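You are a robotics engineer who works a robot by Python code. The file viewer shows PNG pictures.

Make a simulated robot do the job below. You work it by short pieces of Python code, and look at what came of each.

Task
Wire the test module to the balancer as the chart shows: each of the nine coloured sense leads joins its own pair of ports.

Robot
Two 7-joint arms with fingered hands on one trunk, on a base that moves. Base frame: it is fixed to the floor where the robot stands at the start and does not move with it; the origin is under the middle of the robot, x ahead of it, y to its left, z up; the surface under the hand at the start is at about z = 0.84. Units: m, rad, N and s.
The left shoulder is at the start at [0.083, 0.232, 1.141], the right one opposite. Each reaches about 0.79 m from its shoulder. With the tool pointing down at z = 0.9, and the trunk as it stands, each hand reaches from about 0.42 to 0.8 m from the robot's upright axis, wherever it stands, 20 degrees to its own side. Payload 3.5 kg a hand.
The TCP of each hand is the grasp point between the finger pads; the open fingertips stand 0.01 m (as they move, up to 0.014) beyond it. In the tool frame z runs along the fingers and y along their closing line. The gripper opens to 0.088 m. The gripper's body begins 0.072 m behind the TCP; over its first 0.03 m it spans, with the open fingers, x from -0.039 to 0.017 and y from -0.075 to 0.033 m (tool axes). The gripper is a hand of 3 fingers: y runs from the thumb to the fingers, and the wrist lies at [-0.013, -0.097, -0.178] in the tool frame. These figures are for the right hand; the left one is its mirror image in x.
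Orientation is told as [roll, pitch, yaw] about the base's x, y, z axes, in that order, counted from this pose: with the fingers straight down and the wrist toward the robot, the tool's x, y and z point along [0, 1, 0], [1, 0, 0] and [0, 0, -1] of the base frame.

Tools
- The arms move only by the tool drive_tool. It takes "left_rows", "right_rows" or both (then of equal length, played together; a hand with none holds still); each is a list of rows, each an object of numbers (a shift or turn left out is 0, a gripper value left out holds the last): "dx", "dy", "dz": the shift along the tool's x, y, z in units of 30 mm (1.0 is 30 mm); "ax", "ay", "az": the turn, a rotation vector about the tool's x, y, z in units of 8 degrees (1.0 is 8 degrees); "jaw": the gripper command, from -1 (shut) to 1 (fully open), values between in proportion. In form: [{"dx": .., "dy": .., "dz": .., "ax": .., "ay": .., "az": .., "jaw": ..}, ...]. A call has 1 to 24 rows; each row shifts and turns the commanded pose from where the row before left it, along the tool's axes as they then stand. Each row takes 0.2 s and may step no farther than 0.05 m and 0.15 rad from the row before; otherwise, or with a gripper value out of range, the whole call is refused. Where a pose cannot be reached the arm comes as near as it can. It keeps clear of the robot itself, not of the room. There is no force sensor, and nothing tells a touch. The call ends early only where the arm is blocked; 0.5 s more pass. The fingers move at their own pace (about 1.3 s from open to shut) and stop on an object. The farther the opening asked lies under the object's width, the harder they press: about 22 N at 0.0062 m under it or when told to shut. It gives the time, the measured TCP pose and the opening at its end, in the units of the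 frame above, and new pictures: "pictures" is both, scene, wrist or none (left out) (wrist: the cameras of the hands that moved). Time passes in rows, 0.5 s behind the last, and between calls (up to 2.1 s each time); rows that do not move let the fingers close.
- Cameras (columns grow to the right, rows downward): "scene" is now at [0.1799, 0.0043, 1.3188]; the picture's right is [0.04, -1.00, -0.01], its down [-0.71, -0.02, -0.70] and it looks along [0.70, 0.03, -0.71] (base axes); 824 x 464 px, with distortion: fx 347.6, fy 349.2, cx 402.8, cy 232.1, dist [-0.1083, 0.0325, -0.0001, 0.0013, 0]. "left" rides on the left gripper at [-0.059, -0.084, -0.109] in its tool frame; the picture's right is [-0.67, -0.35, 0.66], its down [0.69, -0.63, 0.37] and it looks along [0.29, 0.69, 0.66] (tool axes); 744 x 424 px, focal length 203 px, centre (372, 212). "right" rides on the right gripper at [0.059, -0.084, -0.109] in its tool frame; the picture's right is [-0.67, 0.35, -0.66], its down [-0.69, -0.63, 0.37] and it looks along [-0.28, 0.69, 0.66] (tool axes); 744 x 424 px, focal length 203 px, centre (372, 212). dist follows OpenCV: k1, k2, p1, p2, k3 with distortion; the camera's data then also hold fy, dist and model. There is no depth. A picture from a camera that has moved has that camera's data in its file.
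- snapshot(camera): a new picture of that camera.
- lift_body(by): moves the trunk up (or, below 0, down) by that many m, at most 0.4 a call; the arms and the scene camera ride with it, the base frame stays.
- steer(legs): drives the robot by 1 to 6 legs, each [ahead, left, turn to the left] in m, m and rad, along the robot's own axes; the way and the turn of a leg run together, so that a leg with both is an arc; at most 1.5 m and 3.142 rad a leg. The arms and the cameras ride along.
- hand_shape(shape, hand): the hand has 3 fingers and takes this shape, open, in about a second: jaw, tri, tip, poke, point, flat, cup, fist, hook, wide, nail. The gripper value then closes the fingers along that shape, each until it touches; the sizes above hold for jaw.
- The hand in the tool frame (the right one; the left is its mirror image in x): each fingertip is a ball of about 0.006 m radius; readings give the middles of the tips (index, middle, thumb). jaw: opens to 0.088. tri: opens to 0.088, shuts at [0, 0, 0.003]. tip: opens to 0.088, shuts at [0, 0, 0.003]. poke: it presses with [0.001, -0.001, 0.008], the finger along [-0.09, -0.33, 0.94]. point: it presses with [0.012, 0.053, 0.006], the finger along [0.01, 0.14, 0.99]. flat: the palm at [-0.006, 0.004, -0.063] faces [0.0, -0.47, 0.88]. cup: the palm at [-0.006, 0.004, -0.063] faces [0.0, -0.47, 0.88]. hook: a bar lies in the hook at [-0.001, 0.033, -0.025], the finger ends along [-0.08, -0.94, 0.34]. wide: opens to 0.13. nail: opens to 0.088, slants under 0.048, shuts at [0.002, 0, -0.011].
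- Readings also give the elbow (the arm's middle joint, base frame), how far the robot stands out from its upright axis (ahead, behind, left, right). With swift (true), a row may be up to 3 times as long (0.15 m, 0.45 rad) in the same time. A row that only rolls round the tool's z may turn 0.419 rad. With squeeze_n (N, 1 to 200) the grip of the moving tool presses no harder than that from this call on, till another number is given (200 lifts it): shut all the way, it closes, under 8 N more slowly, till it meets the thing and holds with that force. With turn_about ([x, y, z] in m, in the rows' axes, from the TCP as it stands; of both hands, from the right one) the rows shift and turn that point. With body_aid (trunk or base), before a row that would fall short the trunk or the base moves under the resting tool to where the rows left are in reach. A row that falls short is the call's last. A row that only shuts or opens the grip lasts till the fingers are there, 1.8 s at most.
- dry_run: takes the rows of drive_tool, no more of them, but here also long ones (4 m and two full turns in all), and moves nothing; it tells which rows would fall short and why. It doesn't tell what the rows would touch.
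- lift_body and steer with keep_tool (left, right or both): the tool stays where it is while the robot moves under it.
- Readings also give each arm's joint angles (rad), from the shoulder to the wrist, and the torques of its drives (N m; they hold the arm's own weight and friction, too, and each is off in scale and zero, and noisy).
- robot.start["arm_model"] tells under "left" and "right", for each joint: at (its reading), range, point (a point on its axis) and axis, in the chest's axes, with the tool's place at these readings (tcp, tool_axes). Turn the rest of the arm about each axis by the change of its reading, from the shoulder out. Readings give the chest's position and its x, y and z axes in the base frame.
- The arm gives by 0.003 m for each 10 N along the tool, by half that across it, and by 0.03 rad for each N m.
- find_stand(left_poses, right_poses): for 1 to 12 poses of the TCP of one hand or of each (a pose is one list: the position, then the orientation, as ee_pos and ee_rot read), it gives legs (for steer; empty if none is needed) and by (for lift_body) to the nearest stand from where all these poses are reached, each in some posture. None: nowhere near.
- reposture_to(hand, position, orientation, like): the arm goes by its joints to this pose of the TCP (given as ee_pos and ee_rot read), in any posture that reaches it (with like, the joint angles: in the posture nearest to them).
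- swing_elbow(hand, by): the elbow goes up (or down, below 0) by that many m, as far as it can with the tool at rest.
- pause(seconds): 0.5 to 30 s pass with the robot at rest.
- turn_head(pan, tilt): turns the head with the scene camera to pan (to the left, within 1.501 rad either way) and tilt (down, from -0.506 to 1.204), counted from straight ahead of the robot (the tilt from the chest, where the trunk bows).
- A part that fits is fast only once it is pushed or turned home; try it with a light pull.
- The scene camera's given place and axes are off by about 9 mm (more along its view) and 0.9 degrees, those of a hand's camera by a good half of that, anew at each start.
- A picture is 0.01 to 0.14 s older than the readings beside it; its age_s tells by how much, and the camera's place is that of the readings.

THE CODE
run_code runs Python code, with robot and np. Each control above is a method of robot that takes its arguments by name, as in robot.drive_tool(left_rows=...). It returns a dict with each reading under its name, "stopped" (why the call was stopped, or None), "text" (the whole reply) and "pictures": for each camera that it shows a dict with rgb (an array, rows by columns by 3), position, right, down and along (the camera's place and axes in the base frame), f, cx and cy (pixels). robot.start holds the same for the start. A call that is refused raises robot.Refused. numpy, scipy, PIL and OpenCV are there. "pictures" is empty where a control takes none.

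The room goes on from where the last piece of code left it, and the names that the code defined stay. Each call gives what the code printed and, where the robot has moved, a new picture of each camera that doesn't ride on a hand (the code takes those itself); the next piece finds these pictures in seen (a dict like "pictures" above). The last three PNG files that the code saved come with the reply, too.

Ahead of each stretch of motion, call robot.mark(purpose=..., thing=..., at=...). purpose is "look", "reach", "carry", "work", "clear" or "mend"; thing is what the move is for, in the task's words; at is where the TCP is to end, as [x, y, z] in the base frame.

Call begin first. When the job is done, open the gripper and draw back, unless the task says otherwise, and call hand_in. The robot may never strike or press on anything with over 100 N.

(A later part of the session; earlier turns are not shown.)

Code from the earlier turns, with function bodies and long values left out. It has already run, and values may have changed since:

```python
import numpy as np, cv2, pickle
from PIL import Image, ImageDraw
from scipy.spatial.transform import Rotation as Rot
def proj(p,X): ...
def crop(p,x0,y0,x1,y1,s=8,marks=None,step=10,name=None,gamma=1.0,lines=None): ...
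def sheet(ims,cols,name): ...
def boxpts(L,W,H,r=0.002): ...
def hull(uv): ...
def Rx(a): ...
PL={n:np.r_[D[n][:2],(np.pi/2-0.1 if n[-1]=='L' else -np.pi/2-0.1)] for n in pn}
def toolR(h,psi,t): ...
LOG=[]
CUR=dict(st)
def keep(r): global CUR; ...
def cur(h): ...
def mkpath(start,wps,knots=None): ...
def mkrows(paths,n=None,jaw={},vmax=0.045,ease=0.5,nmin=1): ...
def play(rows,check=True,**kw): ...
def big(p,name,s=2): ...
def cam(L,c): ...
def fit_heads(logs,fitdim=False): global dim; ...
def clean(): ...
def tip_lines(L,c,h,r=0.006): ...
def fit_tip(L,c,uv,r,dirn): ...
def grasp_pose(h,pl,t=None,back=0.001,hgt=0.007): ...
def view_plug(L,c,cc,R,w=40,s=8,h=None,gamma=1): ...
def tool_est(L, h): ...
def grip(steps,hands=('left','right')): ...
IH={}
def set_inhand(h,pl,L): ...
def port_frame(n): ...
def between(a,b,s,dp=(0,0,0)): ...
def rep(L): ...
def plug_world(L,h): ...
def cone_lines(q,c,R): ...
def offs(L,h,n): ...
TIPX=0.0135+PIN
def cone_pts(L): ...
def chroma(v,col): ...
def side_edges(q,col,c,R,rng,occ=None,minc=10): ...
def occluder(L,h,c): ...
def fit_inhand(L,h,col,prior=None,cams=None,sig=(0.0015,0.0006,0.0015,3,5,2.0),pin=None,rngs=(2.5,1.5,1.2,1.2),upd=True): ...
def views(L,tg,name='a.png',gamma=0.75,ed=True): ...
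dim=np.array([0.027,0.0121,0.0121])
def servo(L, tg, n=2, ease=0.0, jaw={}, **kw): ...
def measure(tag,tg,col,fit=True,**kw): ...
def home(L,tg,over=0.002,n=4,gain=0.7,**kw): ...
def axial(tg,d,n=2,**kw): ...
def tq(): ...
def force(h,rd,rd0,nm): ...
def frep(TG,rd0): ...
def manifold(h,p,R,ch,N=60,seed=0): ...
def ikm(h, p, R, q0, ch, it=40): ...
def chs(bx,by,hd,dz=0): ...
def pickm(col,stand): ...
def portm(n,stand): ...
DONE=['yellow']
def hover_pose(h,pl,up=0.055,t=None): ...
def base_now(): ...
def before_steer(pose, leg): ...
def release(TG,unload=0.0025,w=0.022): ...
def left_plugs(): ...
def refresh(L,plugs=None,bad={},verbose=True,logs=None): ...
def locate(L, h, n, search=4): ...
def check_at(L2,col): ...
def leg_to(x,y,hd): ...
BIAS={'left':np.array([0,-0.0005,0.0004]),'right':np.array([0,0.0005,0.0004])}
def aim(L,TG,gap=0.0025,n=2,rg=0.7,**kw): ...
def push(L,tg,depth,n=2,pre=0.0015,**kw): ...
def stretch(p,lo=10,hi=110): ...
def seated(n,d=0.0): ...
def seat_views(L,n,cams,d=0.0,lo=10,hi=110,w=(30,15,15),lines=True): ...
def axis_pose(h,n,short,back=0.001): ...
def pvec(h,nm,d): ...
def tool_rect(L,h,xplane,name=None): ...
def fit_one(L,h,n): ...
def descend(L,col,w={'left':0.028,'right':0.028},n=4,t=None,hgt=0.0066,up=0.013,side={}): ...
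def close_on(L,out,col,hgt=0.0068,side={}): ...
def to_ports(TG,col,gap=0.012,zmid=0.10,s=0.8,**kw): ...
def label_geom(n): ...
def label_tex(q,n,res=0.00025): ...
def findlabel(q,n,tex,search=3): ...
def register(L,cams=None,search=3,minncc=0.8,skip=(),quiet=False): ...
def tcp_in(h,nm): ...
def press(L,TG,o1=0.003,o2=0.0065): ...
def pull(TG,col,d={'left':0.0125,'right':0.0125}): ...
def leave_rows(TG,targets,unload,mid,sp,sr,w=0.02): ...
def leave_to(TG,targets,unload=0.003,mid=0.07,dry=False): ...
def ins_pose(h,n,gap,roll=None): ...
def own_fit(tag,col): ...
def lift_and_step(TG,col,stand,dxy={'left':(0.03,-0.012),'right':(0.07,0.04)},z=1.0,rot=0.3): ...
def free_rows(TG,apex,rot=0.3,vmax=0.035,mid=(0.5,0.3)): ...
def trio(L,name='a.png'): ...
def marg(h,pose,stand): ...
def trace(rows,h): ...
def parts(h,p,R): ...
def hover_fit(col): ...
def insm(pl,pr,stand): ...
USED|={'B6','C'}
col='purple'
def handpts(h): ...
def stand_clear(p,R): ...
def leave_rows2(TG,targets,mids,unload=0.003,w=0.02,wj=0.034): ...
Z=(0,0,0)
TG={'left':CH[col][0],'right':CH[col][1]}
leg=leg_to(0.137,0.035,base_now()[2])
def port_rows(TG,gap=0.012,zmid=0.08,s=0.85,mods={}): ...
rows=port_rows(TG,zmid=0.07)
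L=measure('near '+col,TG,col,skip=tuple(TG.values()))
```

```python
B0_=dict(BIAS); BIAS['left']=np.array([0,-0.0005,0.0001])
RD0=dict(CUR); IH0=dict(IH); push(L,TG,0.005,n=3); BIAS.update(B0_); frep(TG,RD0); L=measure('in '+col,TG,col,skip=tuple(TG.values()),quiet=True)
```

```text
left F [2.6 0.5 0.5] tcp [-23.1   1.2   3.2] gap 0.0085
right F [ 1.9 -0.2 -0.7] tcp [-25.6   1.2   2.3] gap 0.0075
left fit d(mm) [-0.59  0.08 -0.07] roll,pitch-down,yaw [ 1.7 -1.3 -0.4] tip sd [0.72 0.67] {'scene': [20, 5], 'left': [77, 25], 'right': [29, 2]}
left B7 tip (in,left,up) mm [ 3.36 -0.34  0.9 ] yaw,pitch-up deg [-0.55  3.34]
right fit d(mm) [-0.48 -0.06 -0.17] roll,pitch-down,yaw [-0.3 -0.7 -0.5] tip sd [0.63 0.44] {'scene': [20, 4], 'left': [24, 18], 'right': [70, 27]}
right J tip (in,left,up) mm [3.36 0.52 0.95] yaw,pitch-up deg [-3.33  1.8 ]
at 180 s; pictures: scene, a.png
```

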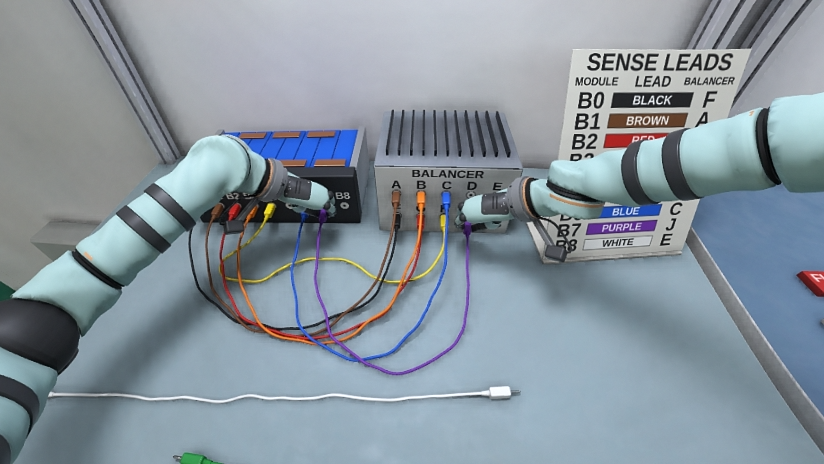

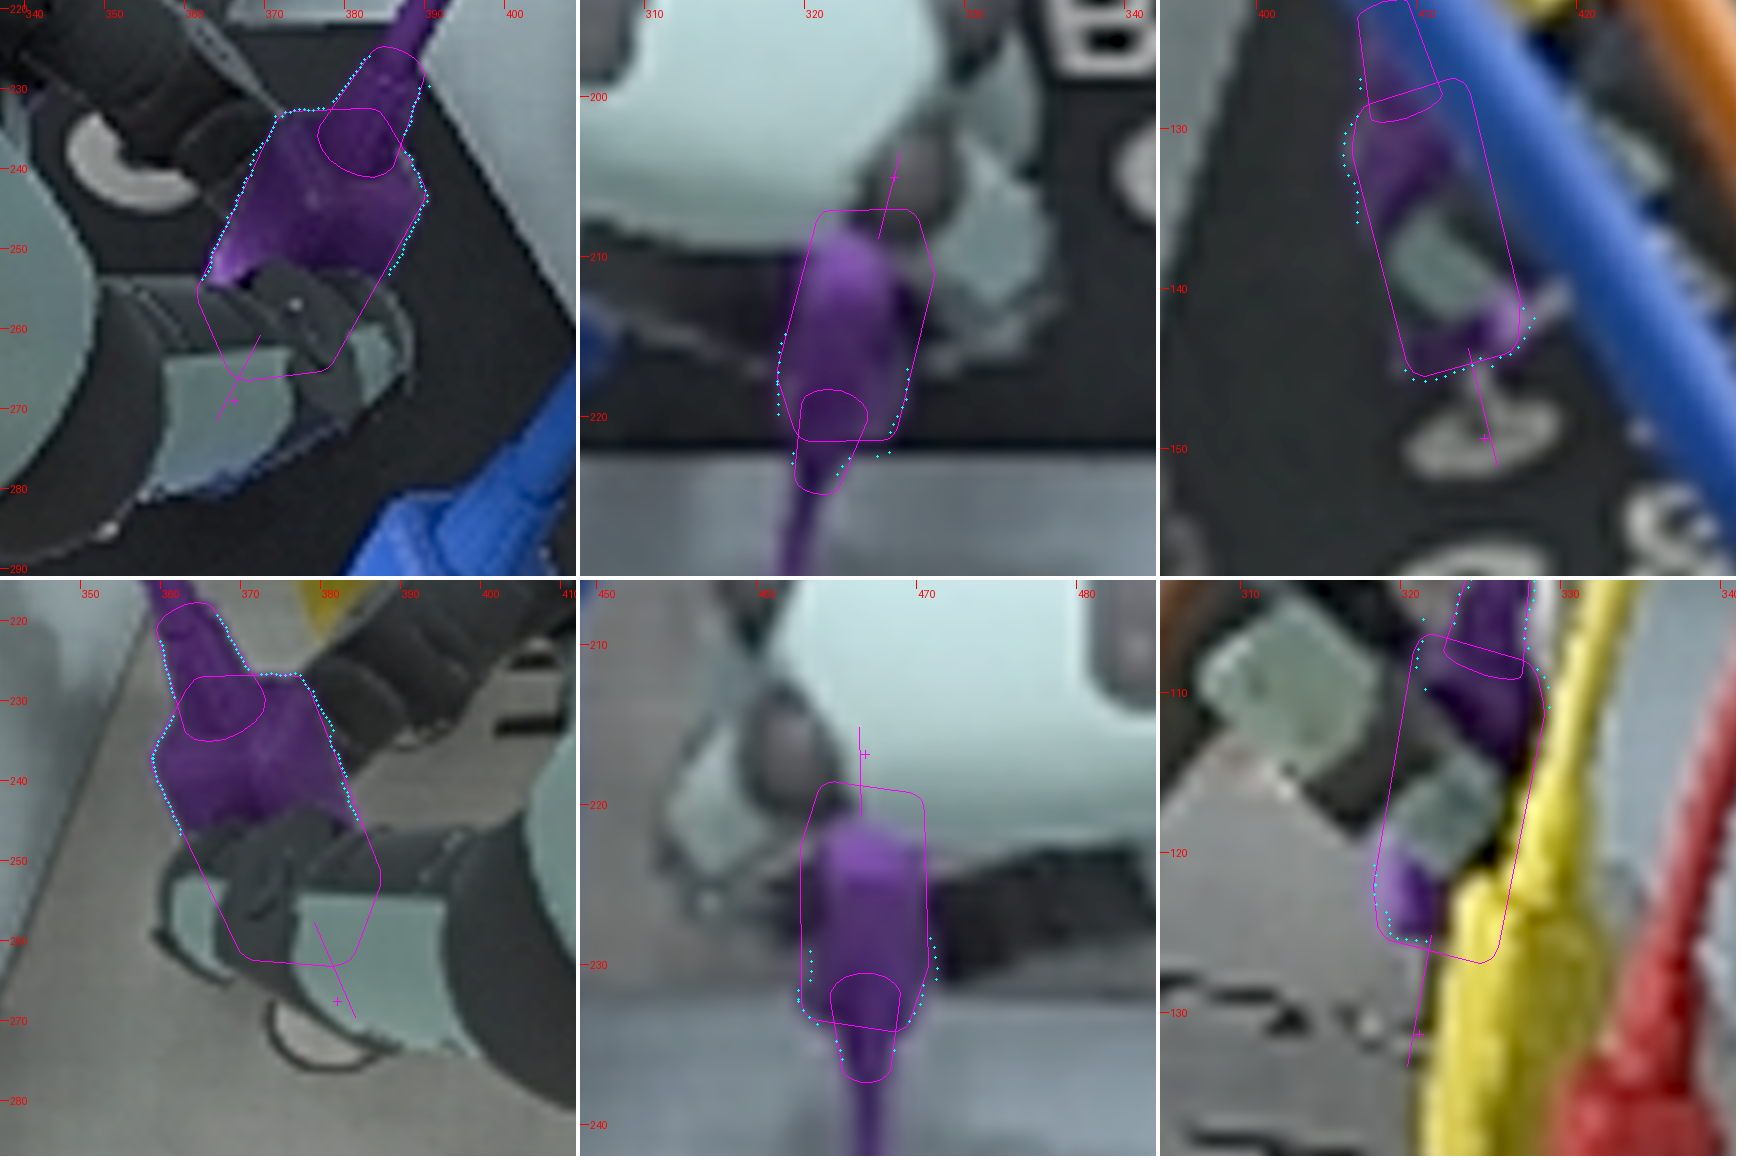

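```python
ok=press(L,TG); print(ok); L=measure('home '+col,TG,col,skip=tuple(TG.values()),quiet=True)
```

```text
left F [6.8 2.9 0.4] tcp [-13.6   2.4   3.5] gap 0.0081
right F [ 7.1 -4.2  1.5] tcp [-14.8  -1.2   2.4] gap 0.007
   left lat err [-0.7  0. ] thumb -0.0004
   right lat err [ 1.  -0.1] thumb -0.0016
left F [12.9  2.7  1.3] tcp [-11.7   1.    4.5] gap 0.0086
right F [14.2 -3.4  2.1] tcp [-12.7  -1.7   4.4] gap 0.0071
   lat err {'left': array([ 0.7, -1. ]), 'right': array([ 1.4, -2.1])} thumbs [-0.004, -0.0038]
True
left fit d(mm) [-4.91 -0.18 -0.58] roll,pitch-down,yaw [ 1.2  1.9 -0.1] tip sd [0.61 0.53] {'scene': [25, 4], 'left': [80, 25], 'right': [33, 15]}
left B7 tip (in,left,up) mm [12.44 -0.53  0.25] yaw,pitch-up deg [-0.58  0.07]
right fit d(mm) [-3.39 -0.14 -0.37] roll,pitch-down,yaw [ 0.7 -0.   1.9] tip sd [0.62 0.47] {'scene': [23, 5], 'left': [23, 17], 'right': [67, 26]}
right J tip (in,left,up) mm [13.78 -0.57  1.33] yaw,pitch-up deg [-0.62  1.31]
at 182 s; pictures: scene, a.png
```

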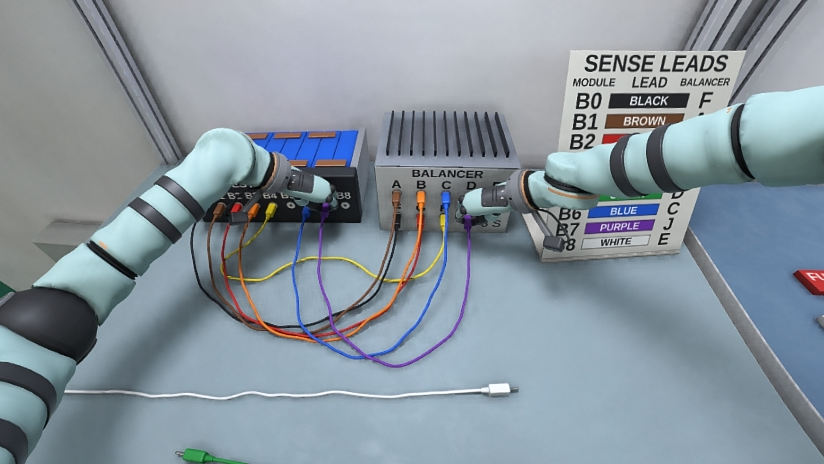

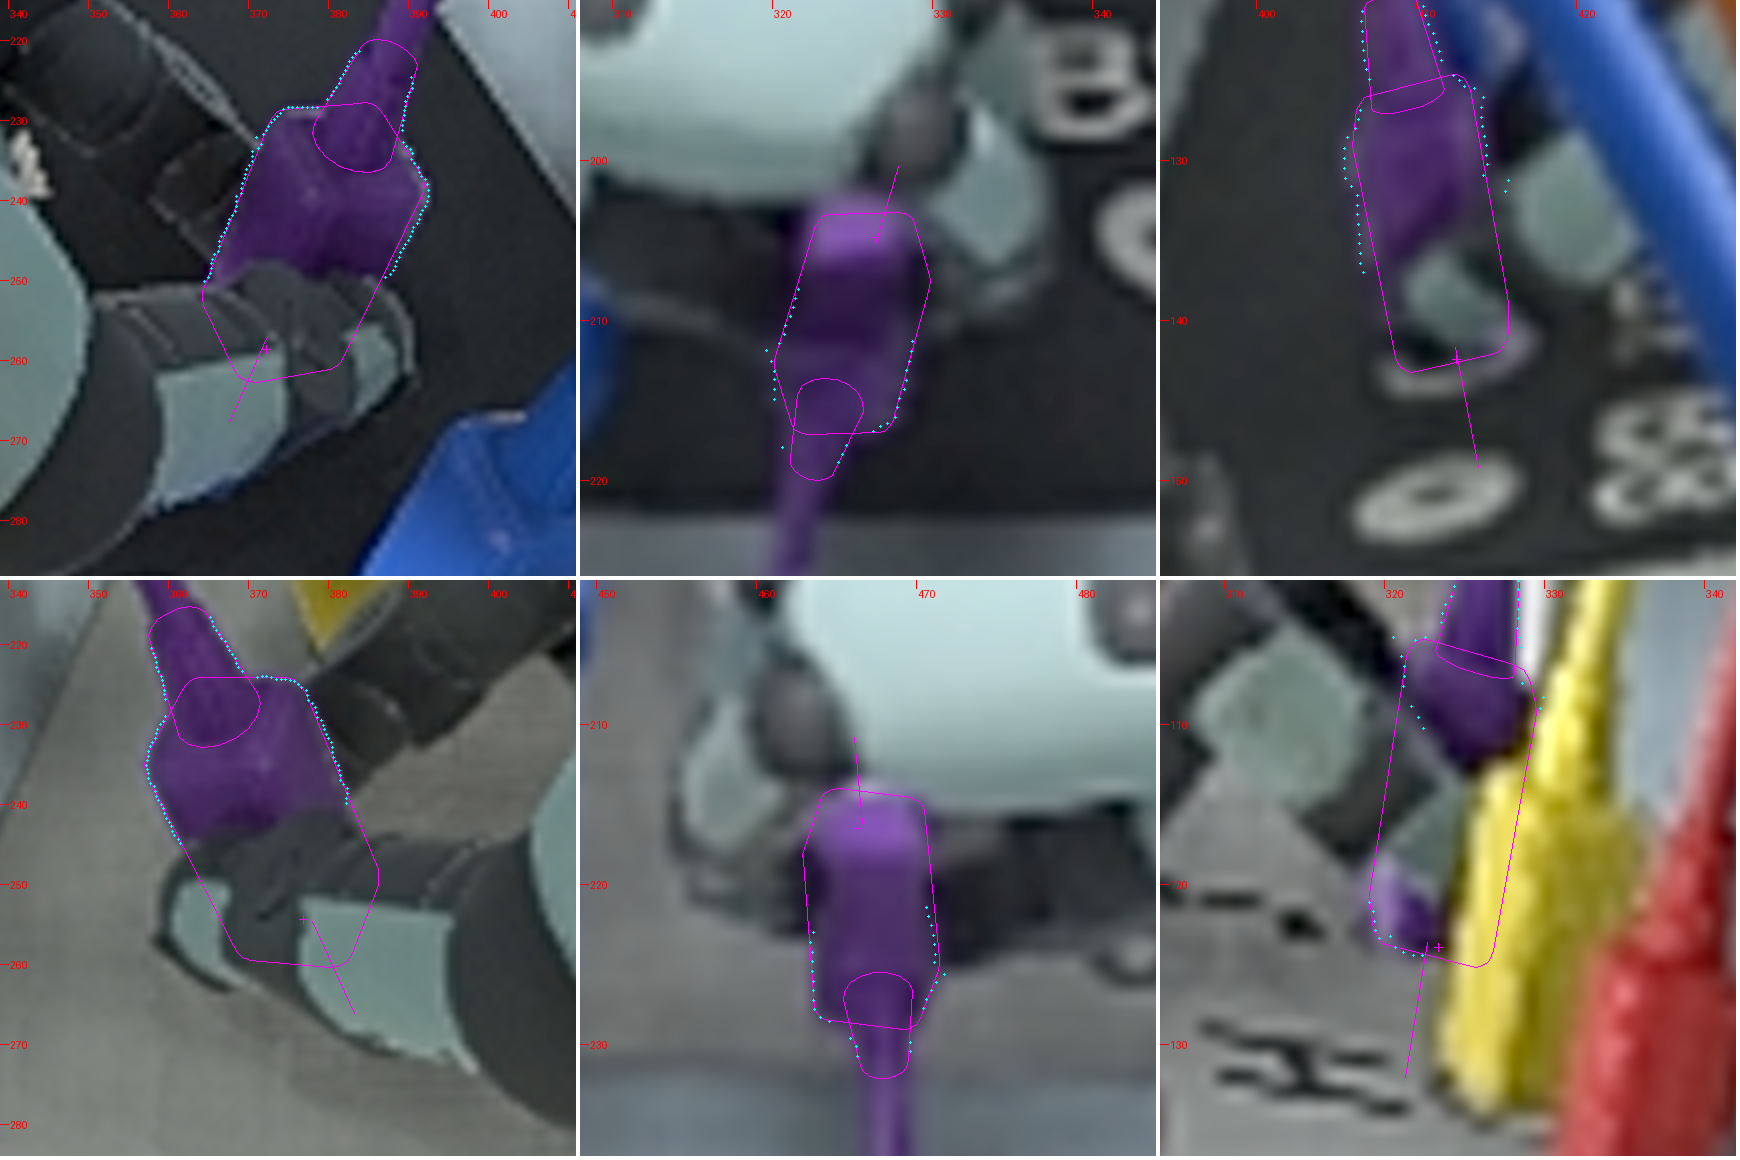

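```python
Lb=[x for x in LOG if x['tag']=='home blue'][-1]
ims=[]
for LL,n in((Lb,'B6'),(L,'B7')):
    c,Rn=port_frame(n)
    for cn in('scene','right'):
        q=cam(LL,cn); cc=c-Rn[:,0]*0.0135; u=proj(q,cc[None])[0]
        B=boxpts(*dim)@Rn.T+cc; hp=hull(proj(q,B)); s=24
        I=crop(q,u[0]-16,u[1]-16,u[0]+16,u[1]+16,s,gamma=0.65,step=0); D=ImageDraw.Draw(I); x0,y0=int(round(u[0]-16)),int(round(u[1]-16))
        pts=[((a-x0)*s,(b-y0)*s) for a,b in hp]; D.line(pts+pts[:1],fill=(0,255,0),width=1); ims.append(I)
sheet(ims,2,'a.png')
```

```text
at 182 s; pictures: a.png
```

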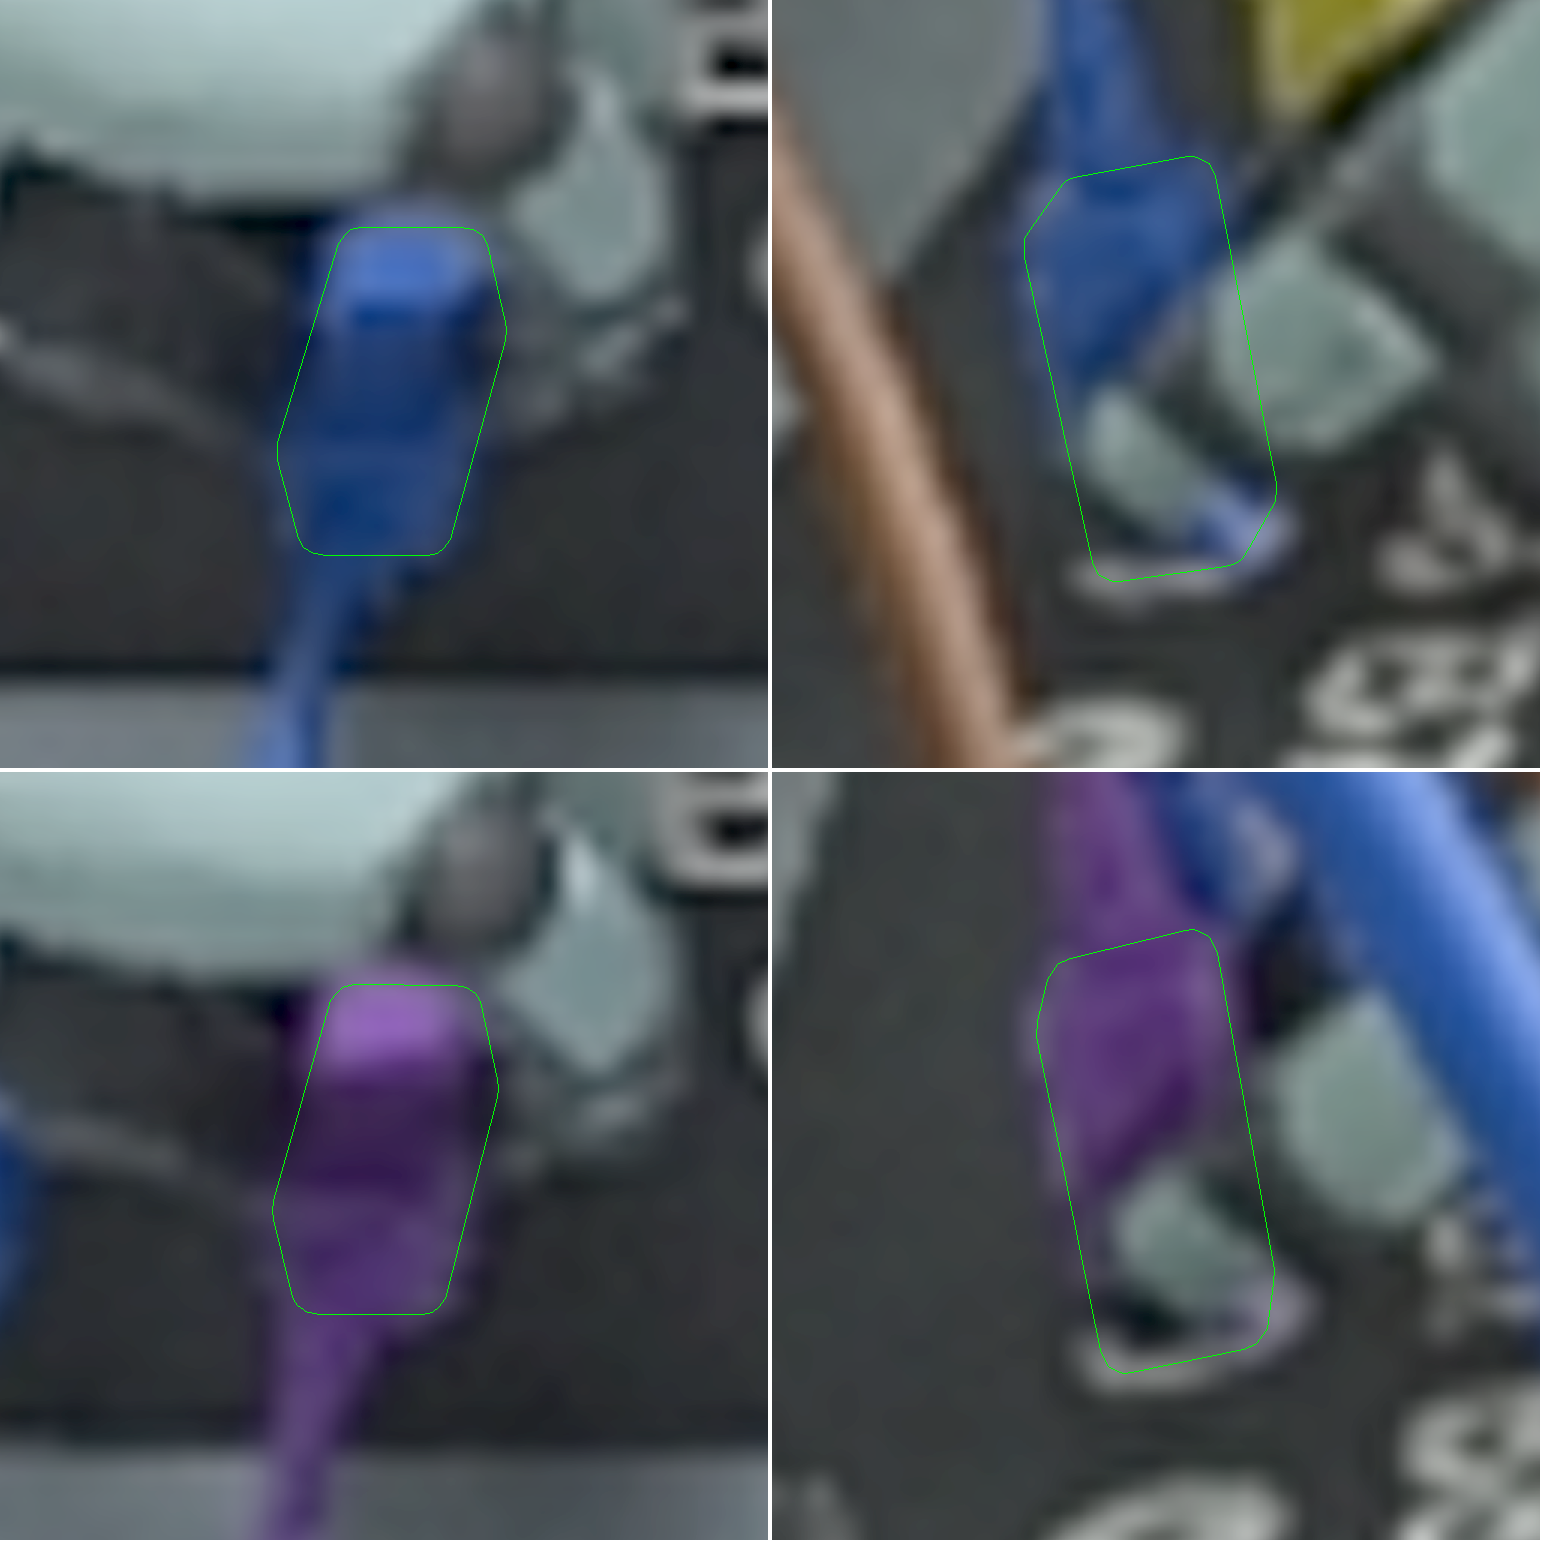

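```python
L=pull(TG,col,d={'left':0.0155,'right':0.0155})
big(L['pics']['scene'],'b.png',2)
for by in (0.04,0.1):
  for bx in (0.06,0.04,0.02,0.0,-0.02):
    print(bx,by,[(float(a),b) for a,b in pickm('white',(bx,by,-0.094))])
for by in (0.04,0.0):
  for bx in (-0.08,-0.1,-0.12,-0.14):
    print(bx,by,[(float(a),b) for a,b in pickm('green',(bx,by,-0.094))])
for r in (0,-5,-10,-15):
    print(r,[round(stand_clear(*ins_pose('right',n,-0.02,np.radians(r))),3) for n in 'CDE'],[marg('right',ins_pose('right','E',-0.02,np.radians(r)),st) for st in((0.135,0.037,-0.094),(0.135,0.0,-0.094),(0.135,-0.03,-0.094))])
```

```text
left F [-6.  -1.8 -3. ] tcp [-15.1   1.5   2.2] gap 0.0083
right F [-4.2 -0.8  0.4] tcp [-17.7  -2.3   2.6] gap 0.0066
left fit d(mm) [-1.38 -0.2   0.65] roll,pitch-down,yaw [ 1.  -0.4 -1.4] tip sd [0.7  0.65] {'scene': [20, 4], 'left': [77, 24], 'right': [30, 16]}
left B7 tip (in,left,up) mm [12.39 -0.69  0.71] yaw,pitch-up deg [-1.57  2.6 ]
right fit d(mm) [0.18 0.11 0.69] roll,pitch-down,yaw [-0.9 -1.9  2. ] tip sd [0.61 0.42] {'scene': [19, 4], 'left': [24, 17], 'right': [59, 26]}
right J tip (in,left,up) mm [13.22 -1.43  2.04] yaw,pitch-up deg [-1.41  3.14]
0.06 0.04 [(0.28, 4), (0.31, 4)]
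0.04 0.04 [(0.34, 4), (0.37, 4)]
0.02 0.04 [(0.41, 4), (0.39, 5)]
0.0 0.04 [(0.48, 4), (0.39, 5)]
-0.02 0.04 [(0.55, 4), (0.4, 5)]
0.06 0.1 [(0.15, 4), (0.19, 6)]
0.04 0.1 [(0.22, 4), (0.26, 4)]
0.02 0.1 [(0.28, 4), (0.29, 5)]
0.0 0.1 [(0.35, 4), (0.35, 6)]
-0.02 0.1 [(0.43, 4), (0.36, 6)]
-0.08 0.04 [(0.2, 4), (0.11, 4)]
-0.1 0.04 [(0.27, 4), (0.18, 4)]
-0.12 0.04 [(0.35, 4), (0.25, 4)]
-0.14 0.04 [(0.43, 4), (0.32, 4)]
-0.08 0.0 [(0.18, 4), (0.09, 4)]
-0.1 0.0 [(0.26, 4), (0.16, 4)]
-0.12 0.0 [(0.33, 4), (0.15, 6)]
-0.14 0.0 [(0.41, 4), (0.22, 6)]
0 [np.float64(0.088), np.float64(0.05), np.float64(0.009)] [(0.14, 3), (0.15, 3), (0.16, 3)]
-5 [np.float64(0.099), np.float64(0.057), np.float64(0.016)] [(0.08, 3), (0.09, 3), (0.1, 3)]
-10 [np.float64(0.106), np.float64(0.065), np.float64(0.024)] [(-1.36, 7), (-1.25, 7), (-1.17, 7)]
-15 [np.float64(0.115), np.float64(0.073), np.float64(0.032)] [(-1.32, 7), (-1.22, 7), (-1.15, 7)]
at 183 s; pictures: scene, a.png, b.png
```

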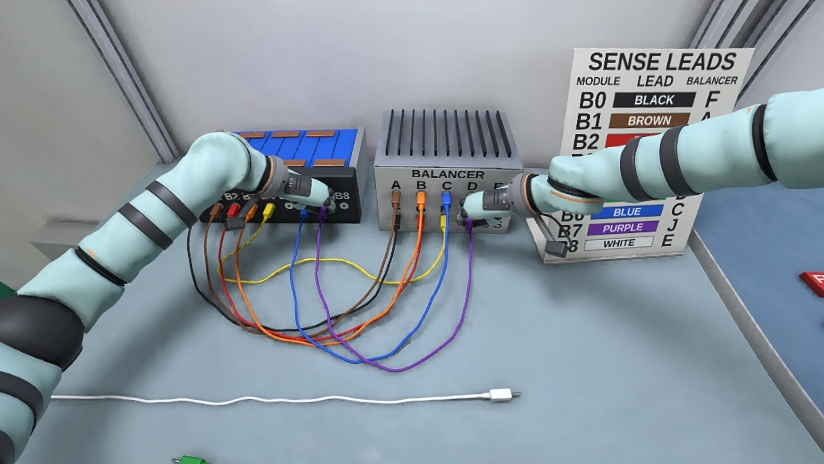

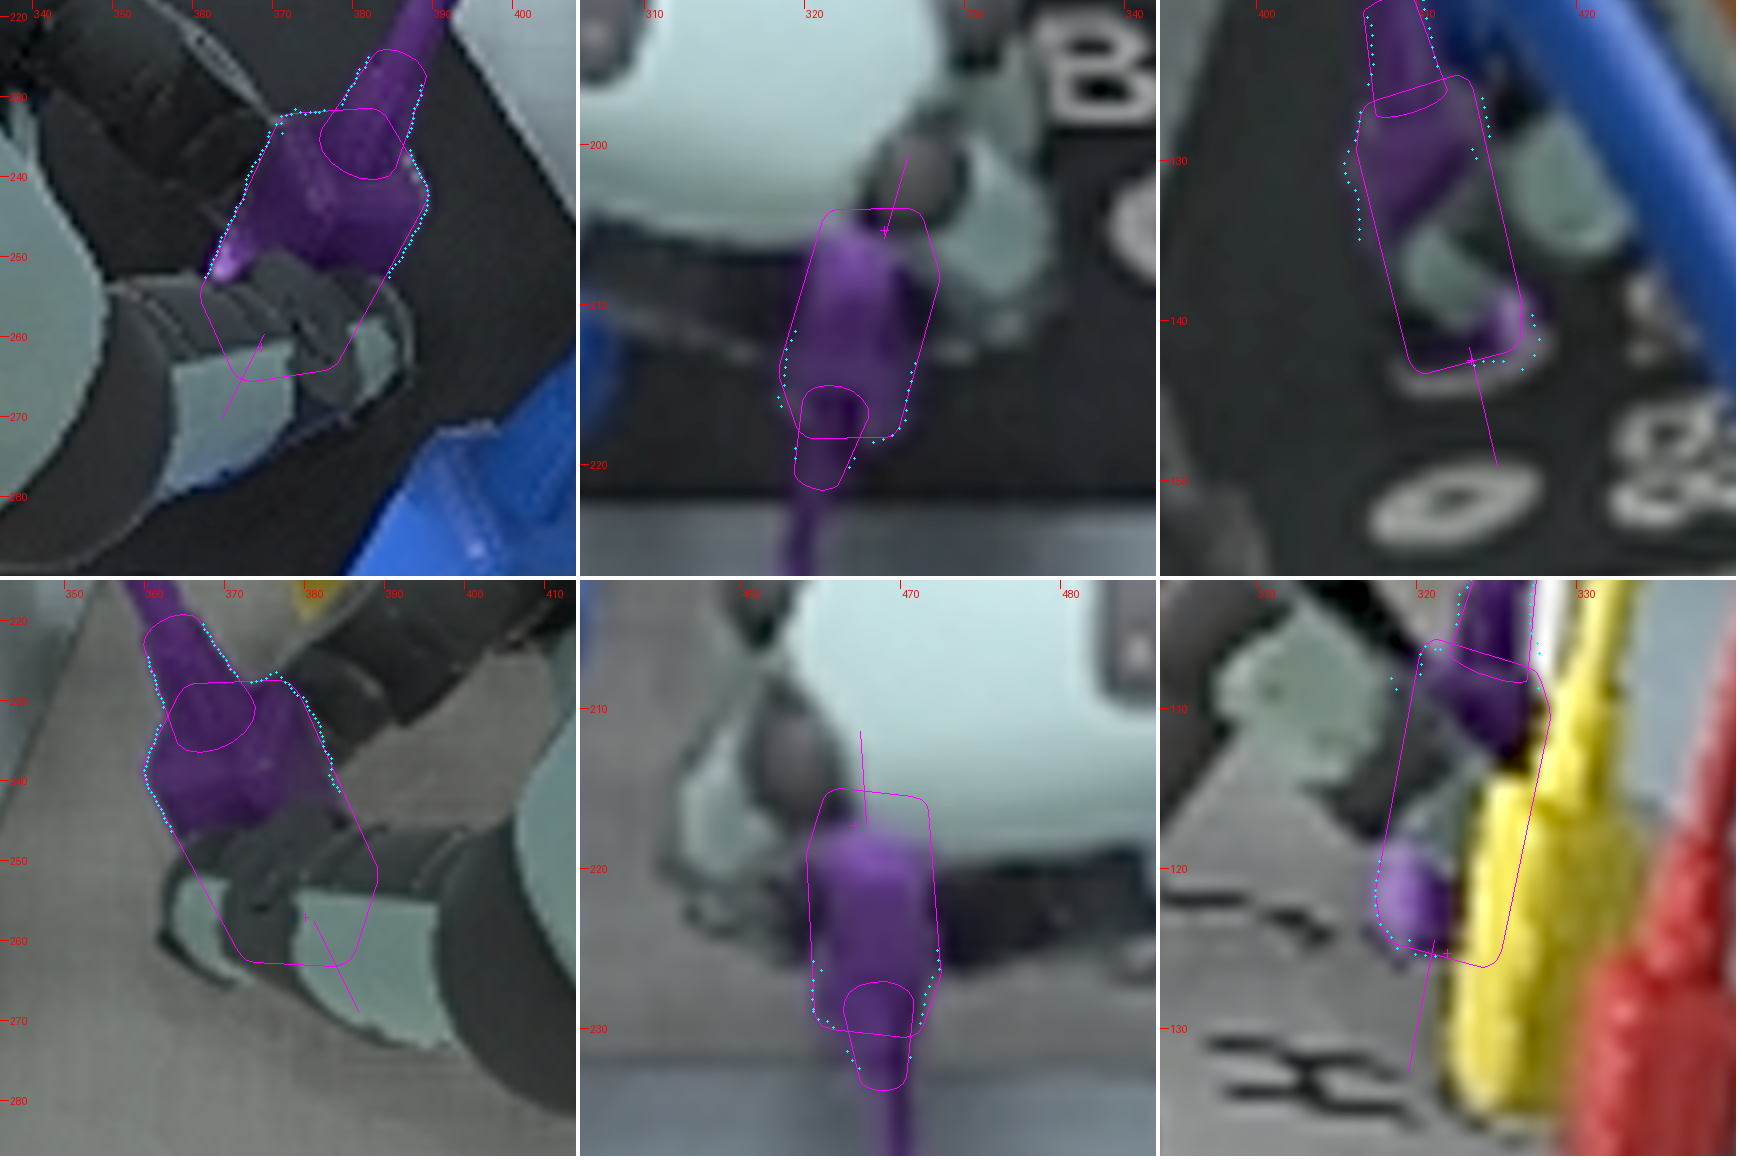

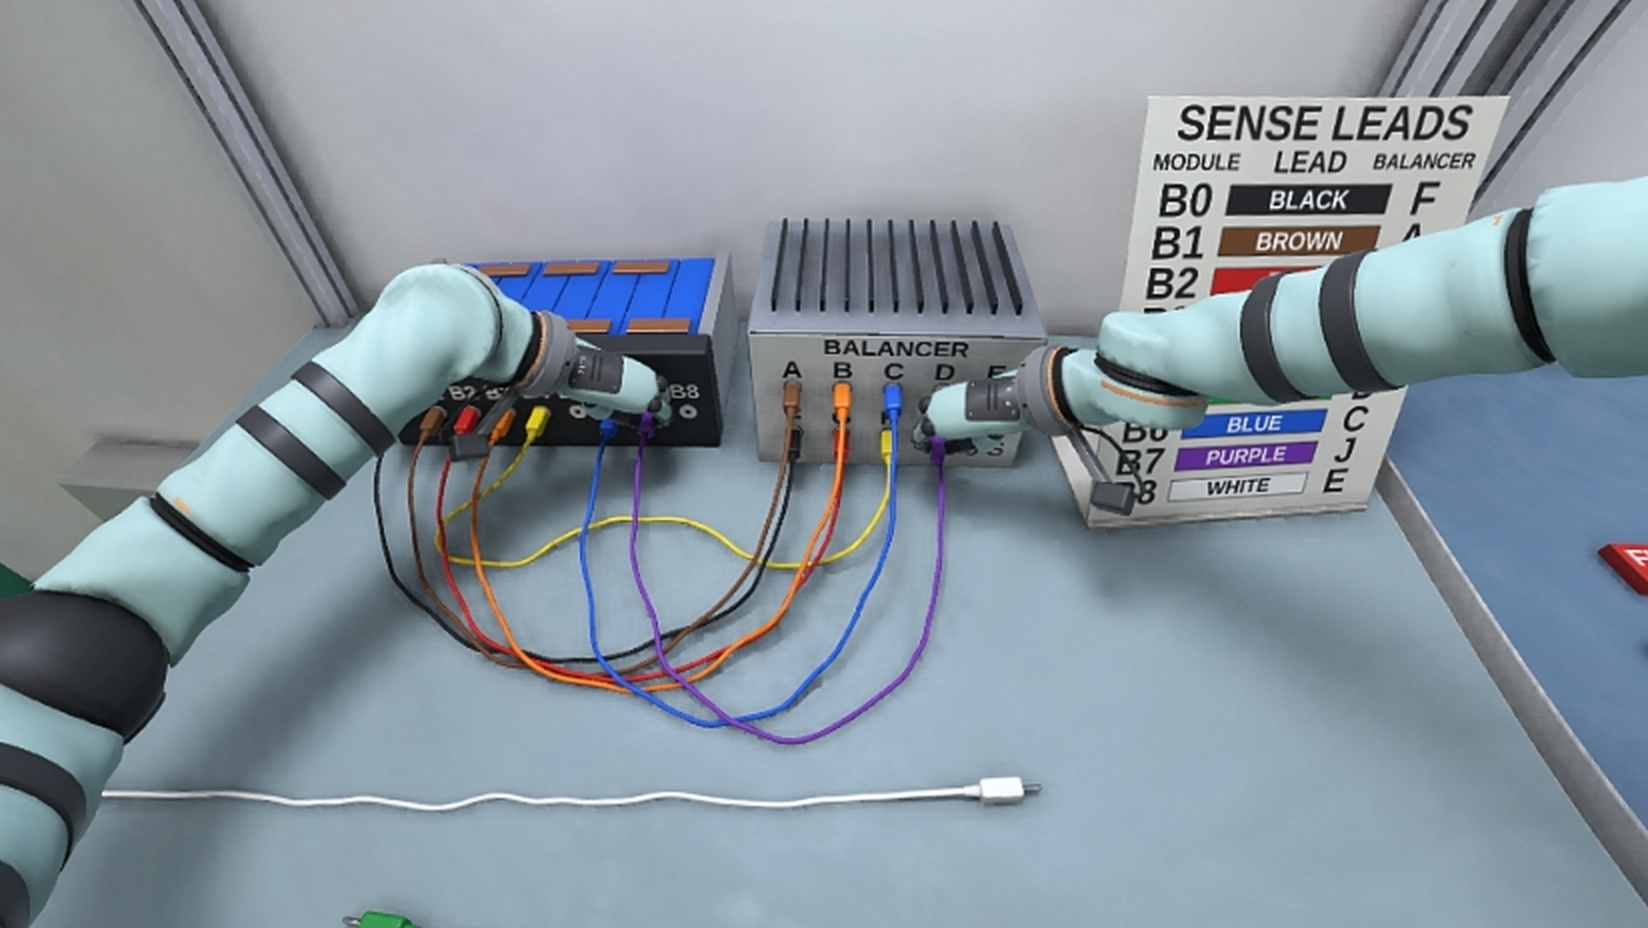

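```python
USED|={'B7','J'}; DONE.append('purple'); col='white'
def ins_t(h,n,gap,t,roll=0):
    c,Rp=port_frame(n); R0=toolR(h,0.0,np.radians(t)); R=Rp@Rx(np.radians(roll))@R0
    return c-Rp[:,0]*(gap+TIPX+0.001)-R@[0,0,0.003],R
for t in (30,34,37,40):
    for r in (0,-3):
        P=ins_t('right','E',-0.018,t,r); X=P[0]+handpts('right')@P[1].T
        dy=np.maximum(X[:,1]+0.239,0); dx=np.maximum((0.688+0.37*(X[:,2]-0.843)-X[:,0])*0.938,0); i=np.argmin(np.hypot(dx,dy))
        print(t,r,round(stand_clear(*P),3),handpts('right')[i],np.round(X[i],3),[marg('right',P,st) for st in((0.135,0.037,-0.094),(0.135,0.0,-0.094))],[marg('right',ins_t('right','E',0.012,t,r),st) for st in((0.135,0.037,-0.094),)],
          marg('right',hover_pose('right',PL['whiteR'],0.05,np.radians(t)),(0.03,0.04,-0.094)))
# chart stand's left edge from present pictures
q=cam(L,'scene'); print([np.round(proj(q,np.array([[0.688+0.37*(z-0.843),-0.239,z]]))[0],1).tolist() for z in (0.845,0.95,1.05,1.12)])
big(L['pics']['right'],'a.png',2); big(L['pics']['left'],'c.png',2)
```

```text
30 0 0.019 [-0.039 -0.075 -0.072] [ 0.737 -0.227  1.019] [(0.14, 3), (0.16, 3)] [(0.14, 3)] (0.38, 5)
30 -3 0.023 [-0.039 -0.075 -0.072] [ 0.738 -0.222  1.023] [(0.1, 3), (0.11, 3)] [(0.1, 3)] (0.38, 5)
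34 0 0.024 [-0.039 -0.075 -0.072] [ 0.731 -0.226  1.019] [(0.19, 3), (0.22, 3)] [(0.21, 3)] (0.4, 5)
34 -3 0.027 [-0.039 -0.075 -0.072] [ 0.732 -0.222  1.022] [(0.14, 3), (0.16, 3)] [(0.16, 3)] (0.4, 5)
37 0 0.028 [-0.039 -0.075 -0.072] [ 0.727 -0.226  1.018] [(0.25, 3), (0.29, 3)] [(0.3, 3)] (0.41, 5)
37 -3 0.031 [-0.039 -0.075 -0.072] [ 0.727 -0.221  1.022] [(0.19, 3), (0.23, 3)] [(0.23, 3)] (0.41, 5)
40 0 0.031 [-0.039 -0.075 -0.072] [ 0.723 -0.225  1.017] [(0.33, 5), (0.33, 5)] [(0.28, 5)] (0.41, 5)
40 -3 0.034 [-0.039 -0.075 -0.072] [ 0.723 -0.221  1.021] [(0.27, 3), (0.32, 3)] [(0.29, 7)] (0.41, 5)
[[543.9, 259.0], [553.5, 198.7], [563.1, 131.4], [570.1, 78.1]]
at 183 s; pictures: a.png, c.png
```

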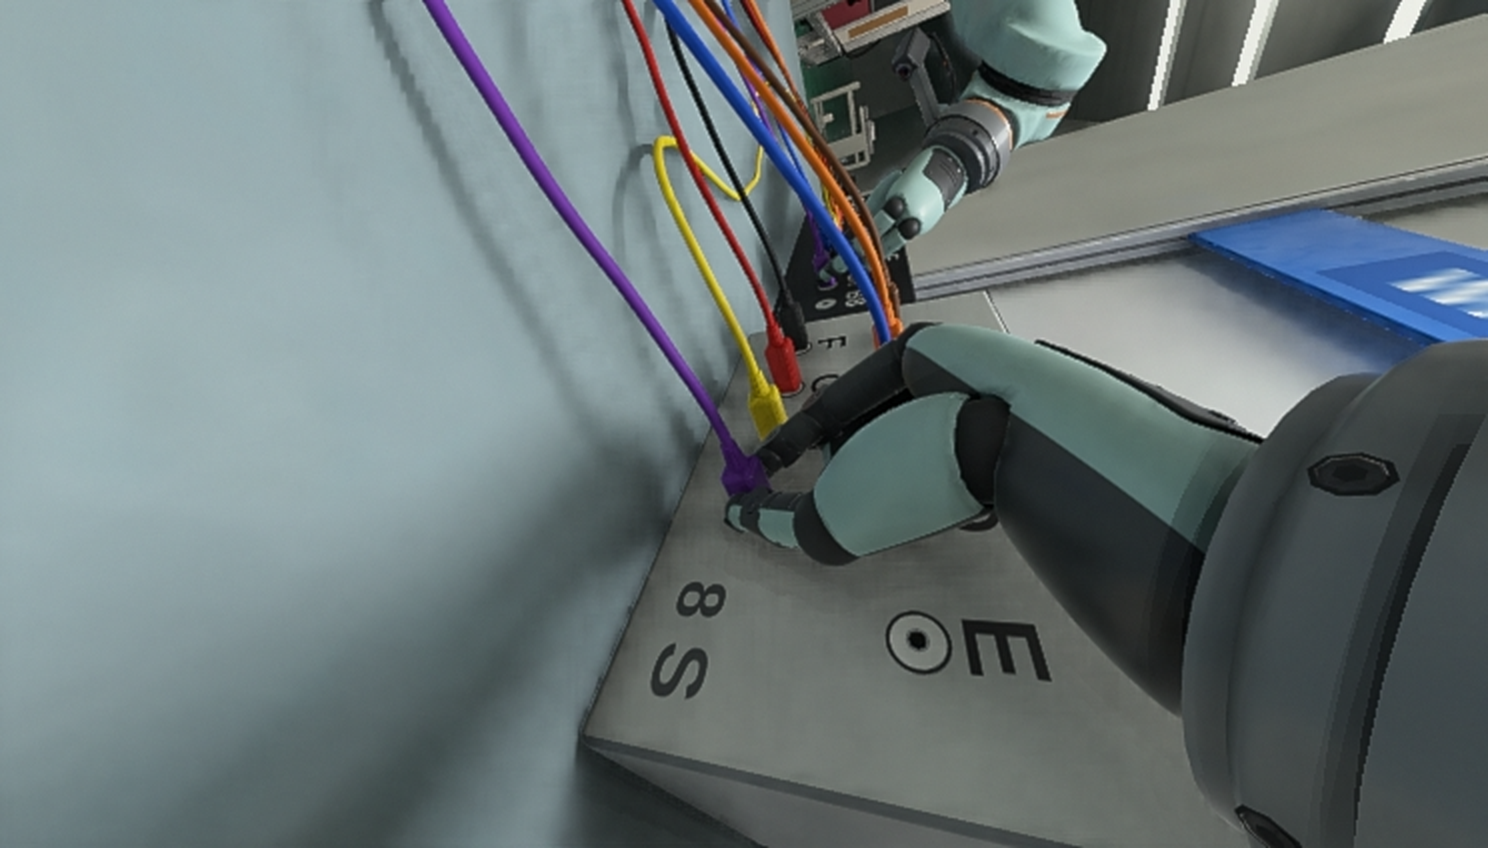

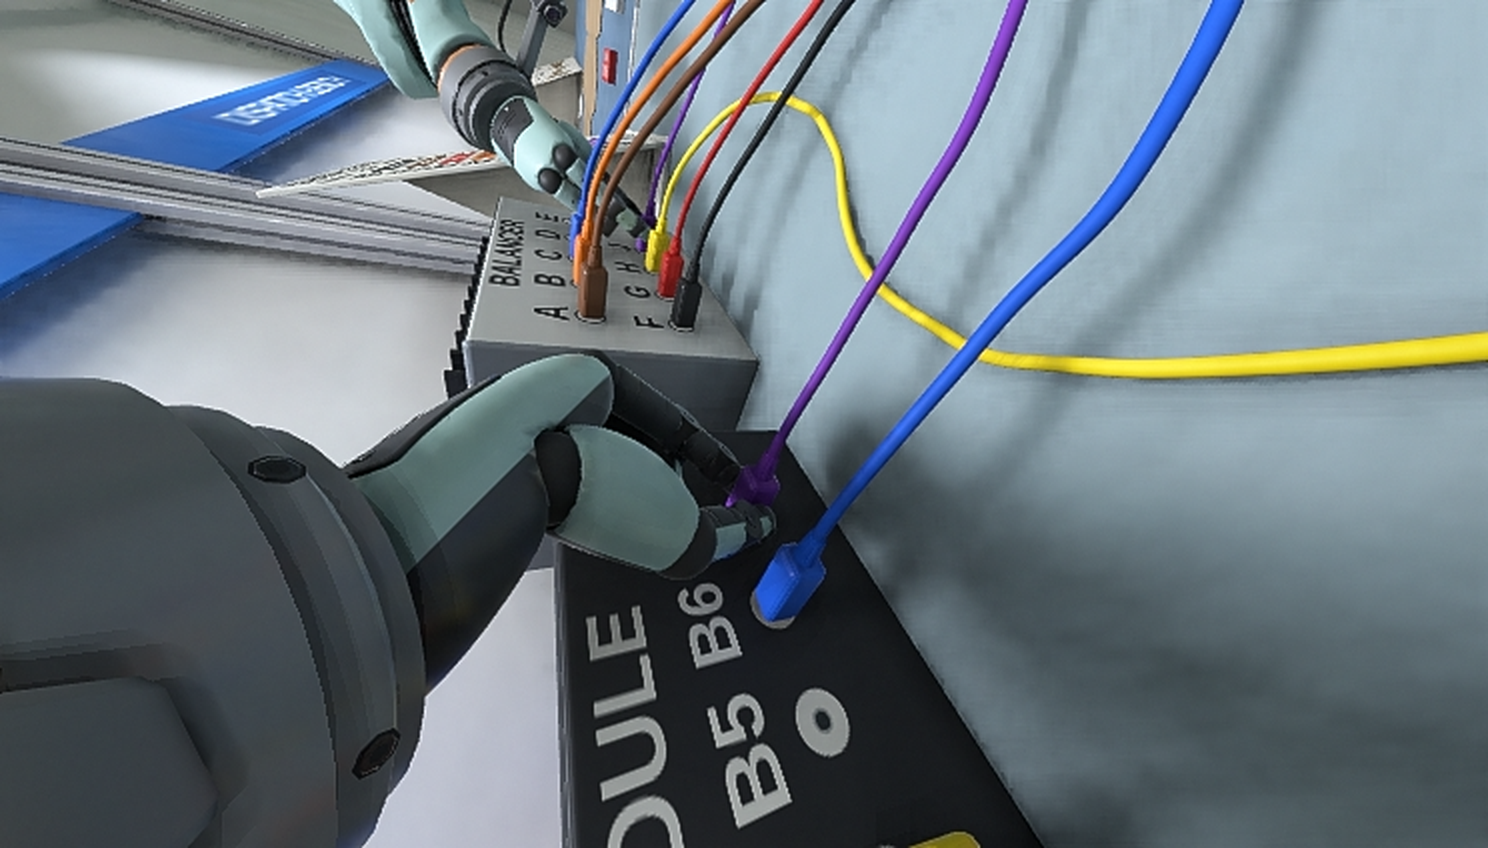

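```python
TILTH={'left':np.radians(30),'right':np.radians(37)}
_gp=globals().get('_gp',grasp_pose)
def grasp_pose(h,pl,t=None,back=0.001,hgt=0.007): return _gp(h,pl,TILTH[h] if t is None else t,back,hgt)
leg=leg_to(0.04,0.042,base_now()[2]); leg[2]=0.0; print(leg,pickm('white',(0.045,0.04,-0.094)))
T={h:before_steer(hover_pose(h,PL[col+s],0.07),leg) for h,s in(('left','L'),('right','R'))}; print({h:T[h][0] for h in T})
rows=None
for dp,dr in [(Z,Z),((0,0,-0.02),Z),((-0.02,0,-0.03),(0,-6,0))]:
    r_=leave_rows2(TG,T,{'left':(0.45,0.45,Z,Z),'right':(0.45,0.45,dp,dr)}); tx=robot.dry_run(**{k:v[:24] for k,v in r_.items()})['text'].split('\n')[0]
    print(len(r_['left_rows']),round(min(stand_clear(*x) for x in trace(r_,'right')),3),tx[:150])
    if 'every row' in tx: rows=r_; break
print([np.round(x[0],3).tolist() for x in trace(rows,'left')[::2]]); print([np.round(x[0],3).tolist() for x in trace(rows,'right')[::2]])
robot.mark(purpose='clear',thing='let go of the purple plugs and draw back',at=[float(v) for v in T['left'][0]])
play(rows); print({h:np.round(1000*(cur(h)[0]-T[h][0]),1) for h in T})
robot.mark(purpose='reach',thing='white sense lead, both plugs',at=[float(v) for v in grasp_pose('left',PL['whiteL'])[0]])
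keep(robot.steer(legs=[leg])); print(base_now()); L=hover_fit(col)
```

```text
[-0.09469653771748719, -0.004473895877255576, 0.0] [(np.float64(0.33), 4), (np.float64(0.41), 5)]
{'left': array([0.59  , 0.5311, 0.9208]), 'right': array([ 0.5639, -0.1063,  0.9206])}
20 0.04 every row is in reach
[[0.799, 0.147, 0.891], [0.796, 0.148, 0.903], [0.785, 0.149, 0.933], [0.767, 0.161, 0.951], [0.74, 0.218, 0.966], [0.707, 0.296, 0.975], [0.676, 0.361, 0.974], [0.647, 0.421, 0.963], [0.621, 0.474, 0.946], [0.601, 0.515, 0.928]]
[[0.749, -0.113, 0.885], [0.746, -0.114, 0.897], [0.736, -0.115, 0.927], [0.719, -0.115, 0.946], [0.695, -0.114, 0.961], [0.667, -0.112, 0.97], [0.64, -0.111, 0.968], [0.614, -0.109, 0.959], [0.591, -0.108, 0.943], [0.573, -0.107, 0.927]]
{'left': array([-2.1, -3. ,  3.9]), 'right': array([0.4, 2.6, 0.3])}
[ 0.0381  0.034  -0.0923]
 reg scene [ 0.3  0.2 -1.7  0.2 -0.5  0.2] B5:0.0 B8:0.0 D:0.1 E:0.1 | B0:0.0 B1:0.2 B2:0.0 B3:0.2 B4:0.1 B5:0.1 B6:0.2 B7:0.3 B8:0.0 A:0.0 B:0.1 C:0.0 D:0.0 E:0.0 H:0.3 J:0.0
 reg left [-0.9 -0.7 -0.9  0.7 -0.6 -0.3]  | B0:0.1
 reg right [-0.2  1.6 -1.2 -0.2 -0.6  1.3] D:0.0 E:0.1 | A:0.2 B:0.1 C:0.1 D:0.1 E:0.3 F:0.4 H:0.2 J:0.0
whiteL was [0.4954 0.538 ] 87.4 now [0.4971 0.5374] 88.3
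whiteR was [ 0.4691 -0.1047] -90.1 now [ 0.4703 -0.1059] -92.2
at 191 s; pictures: scene, a.png
```

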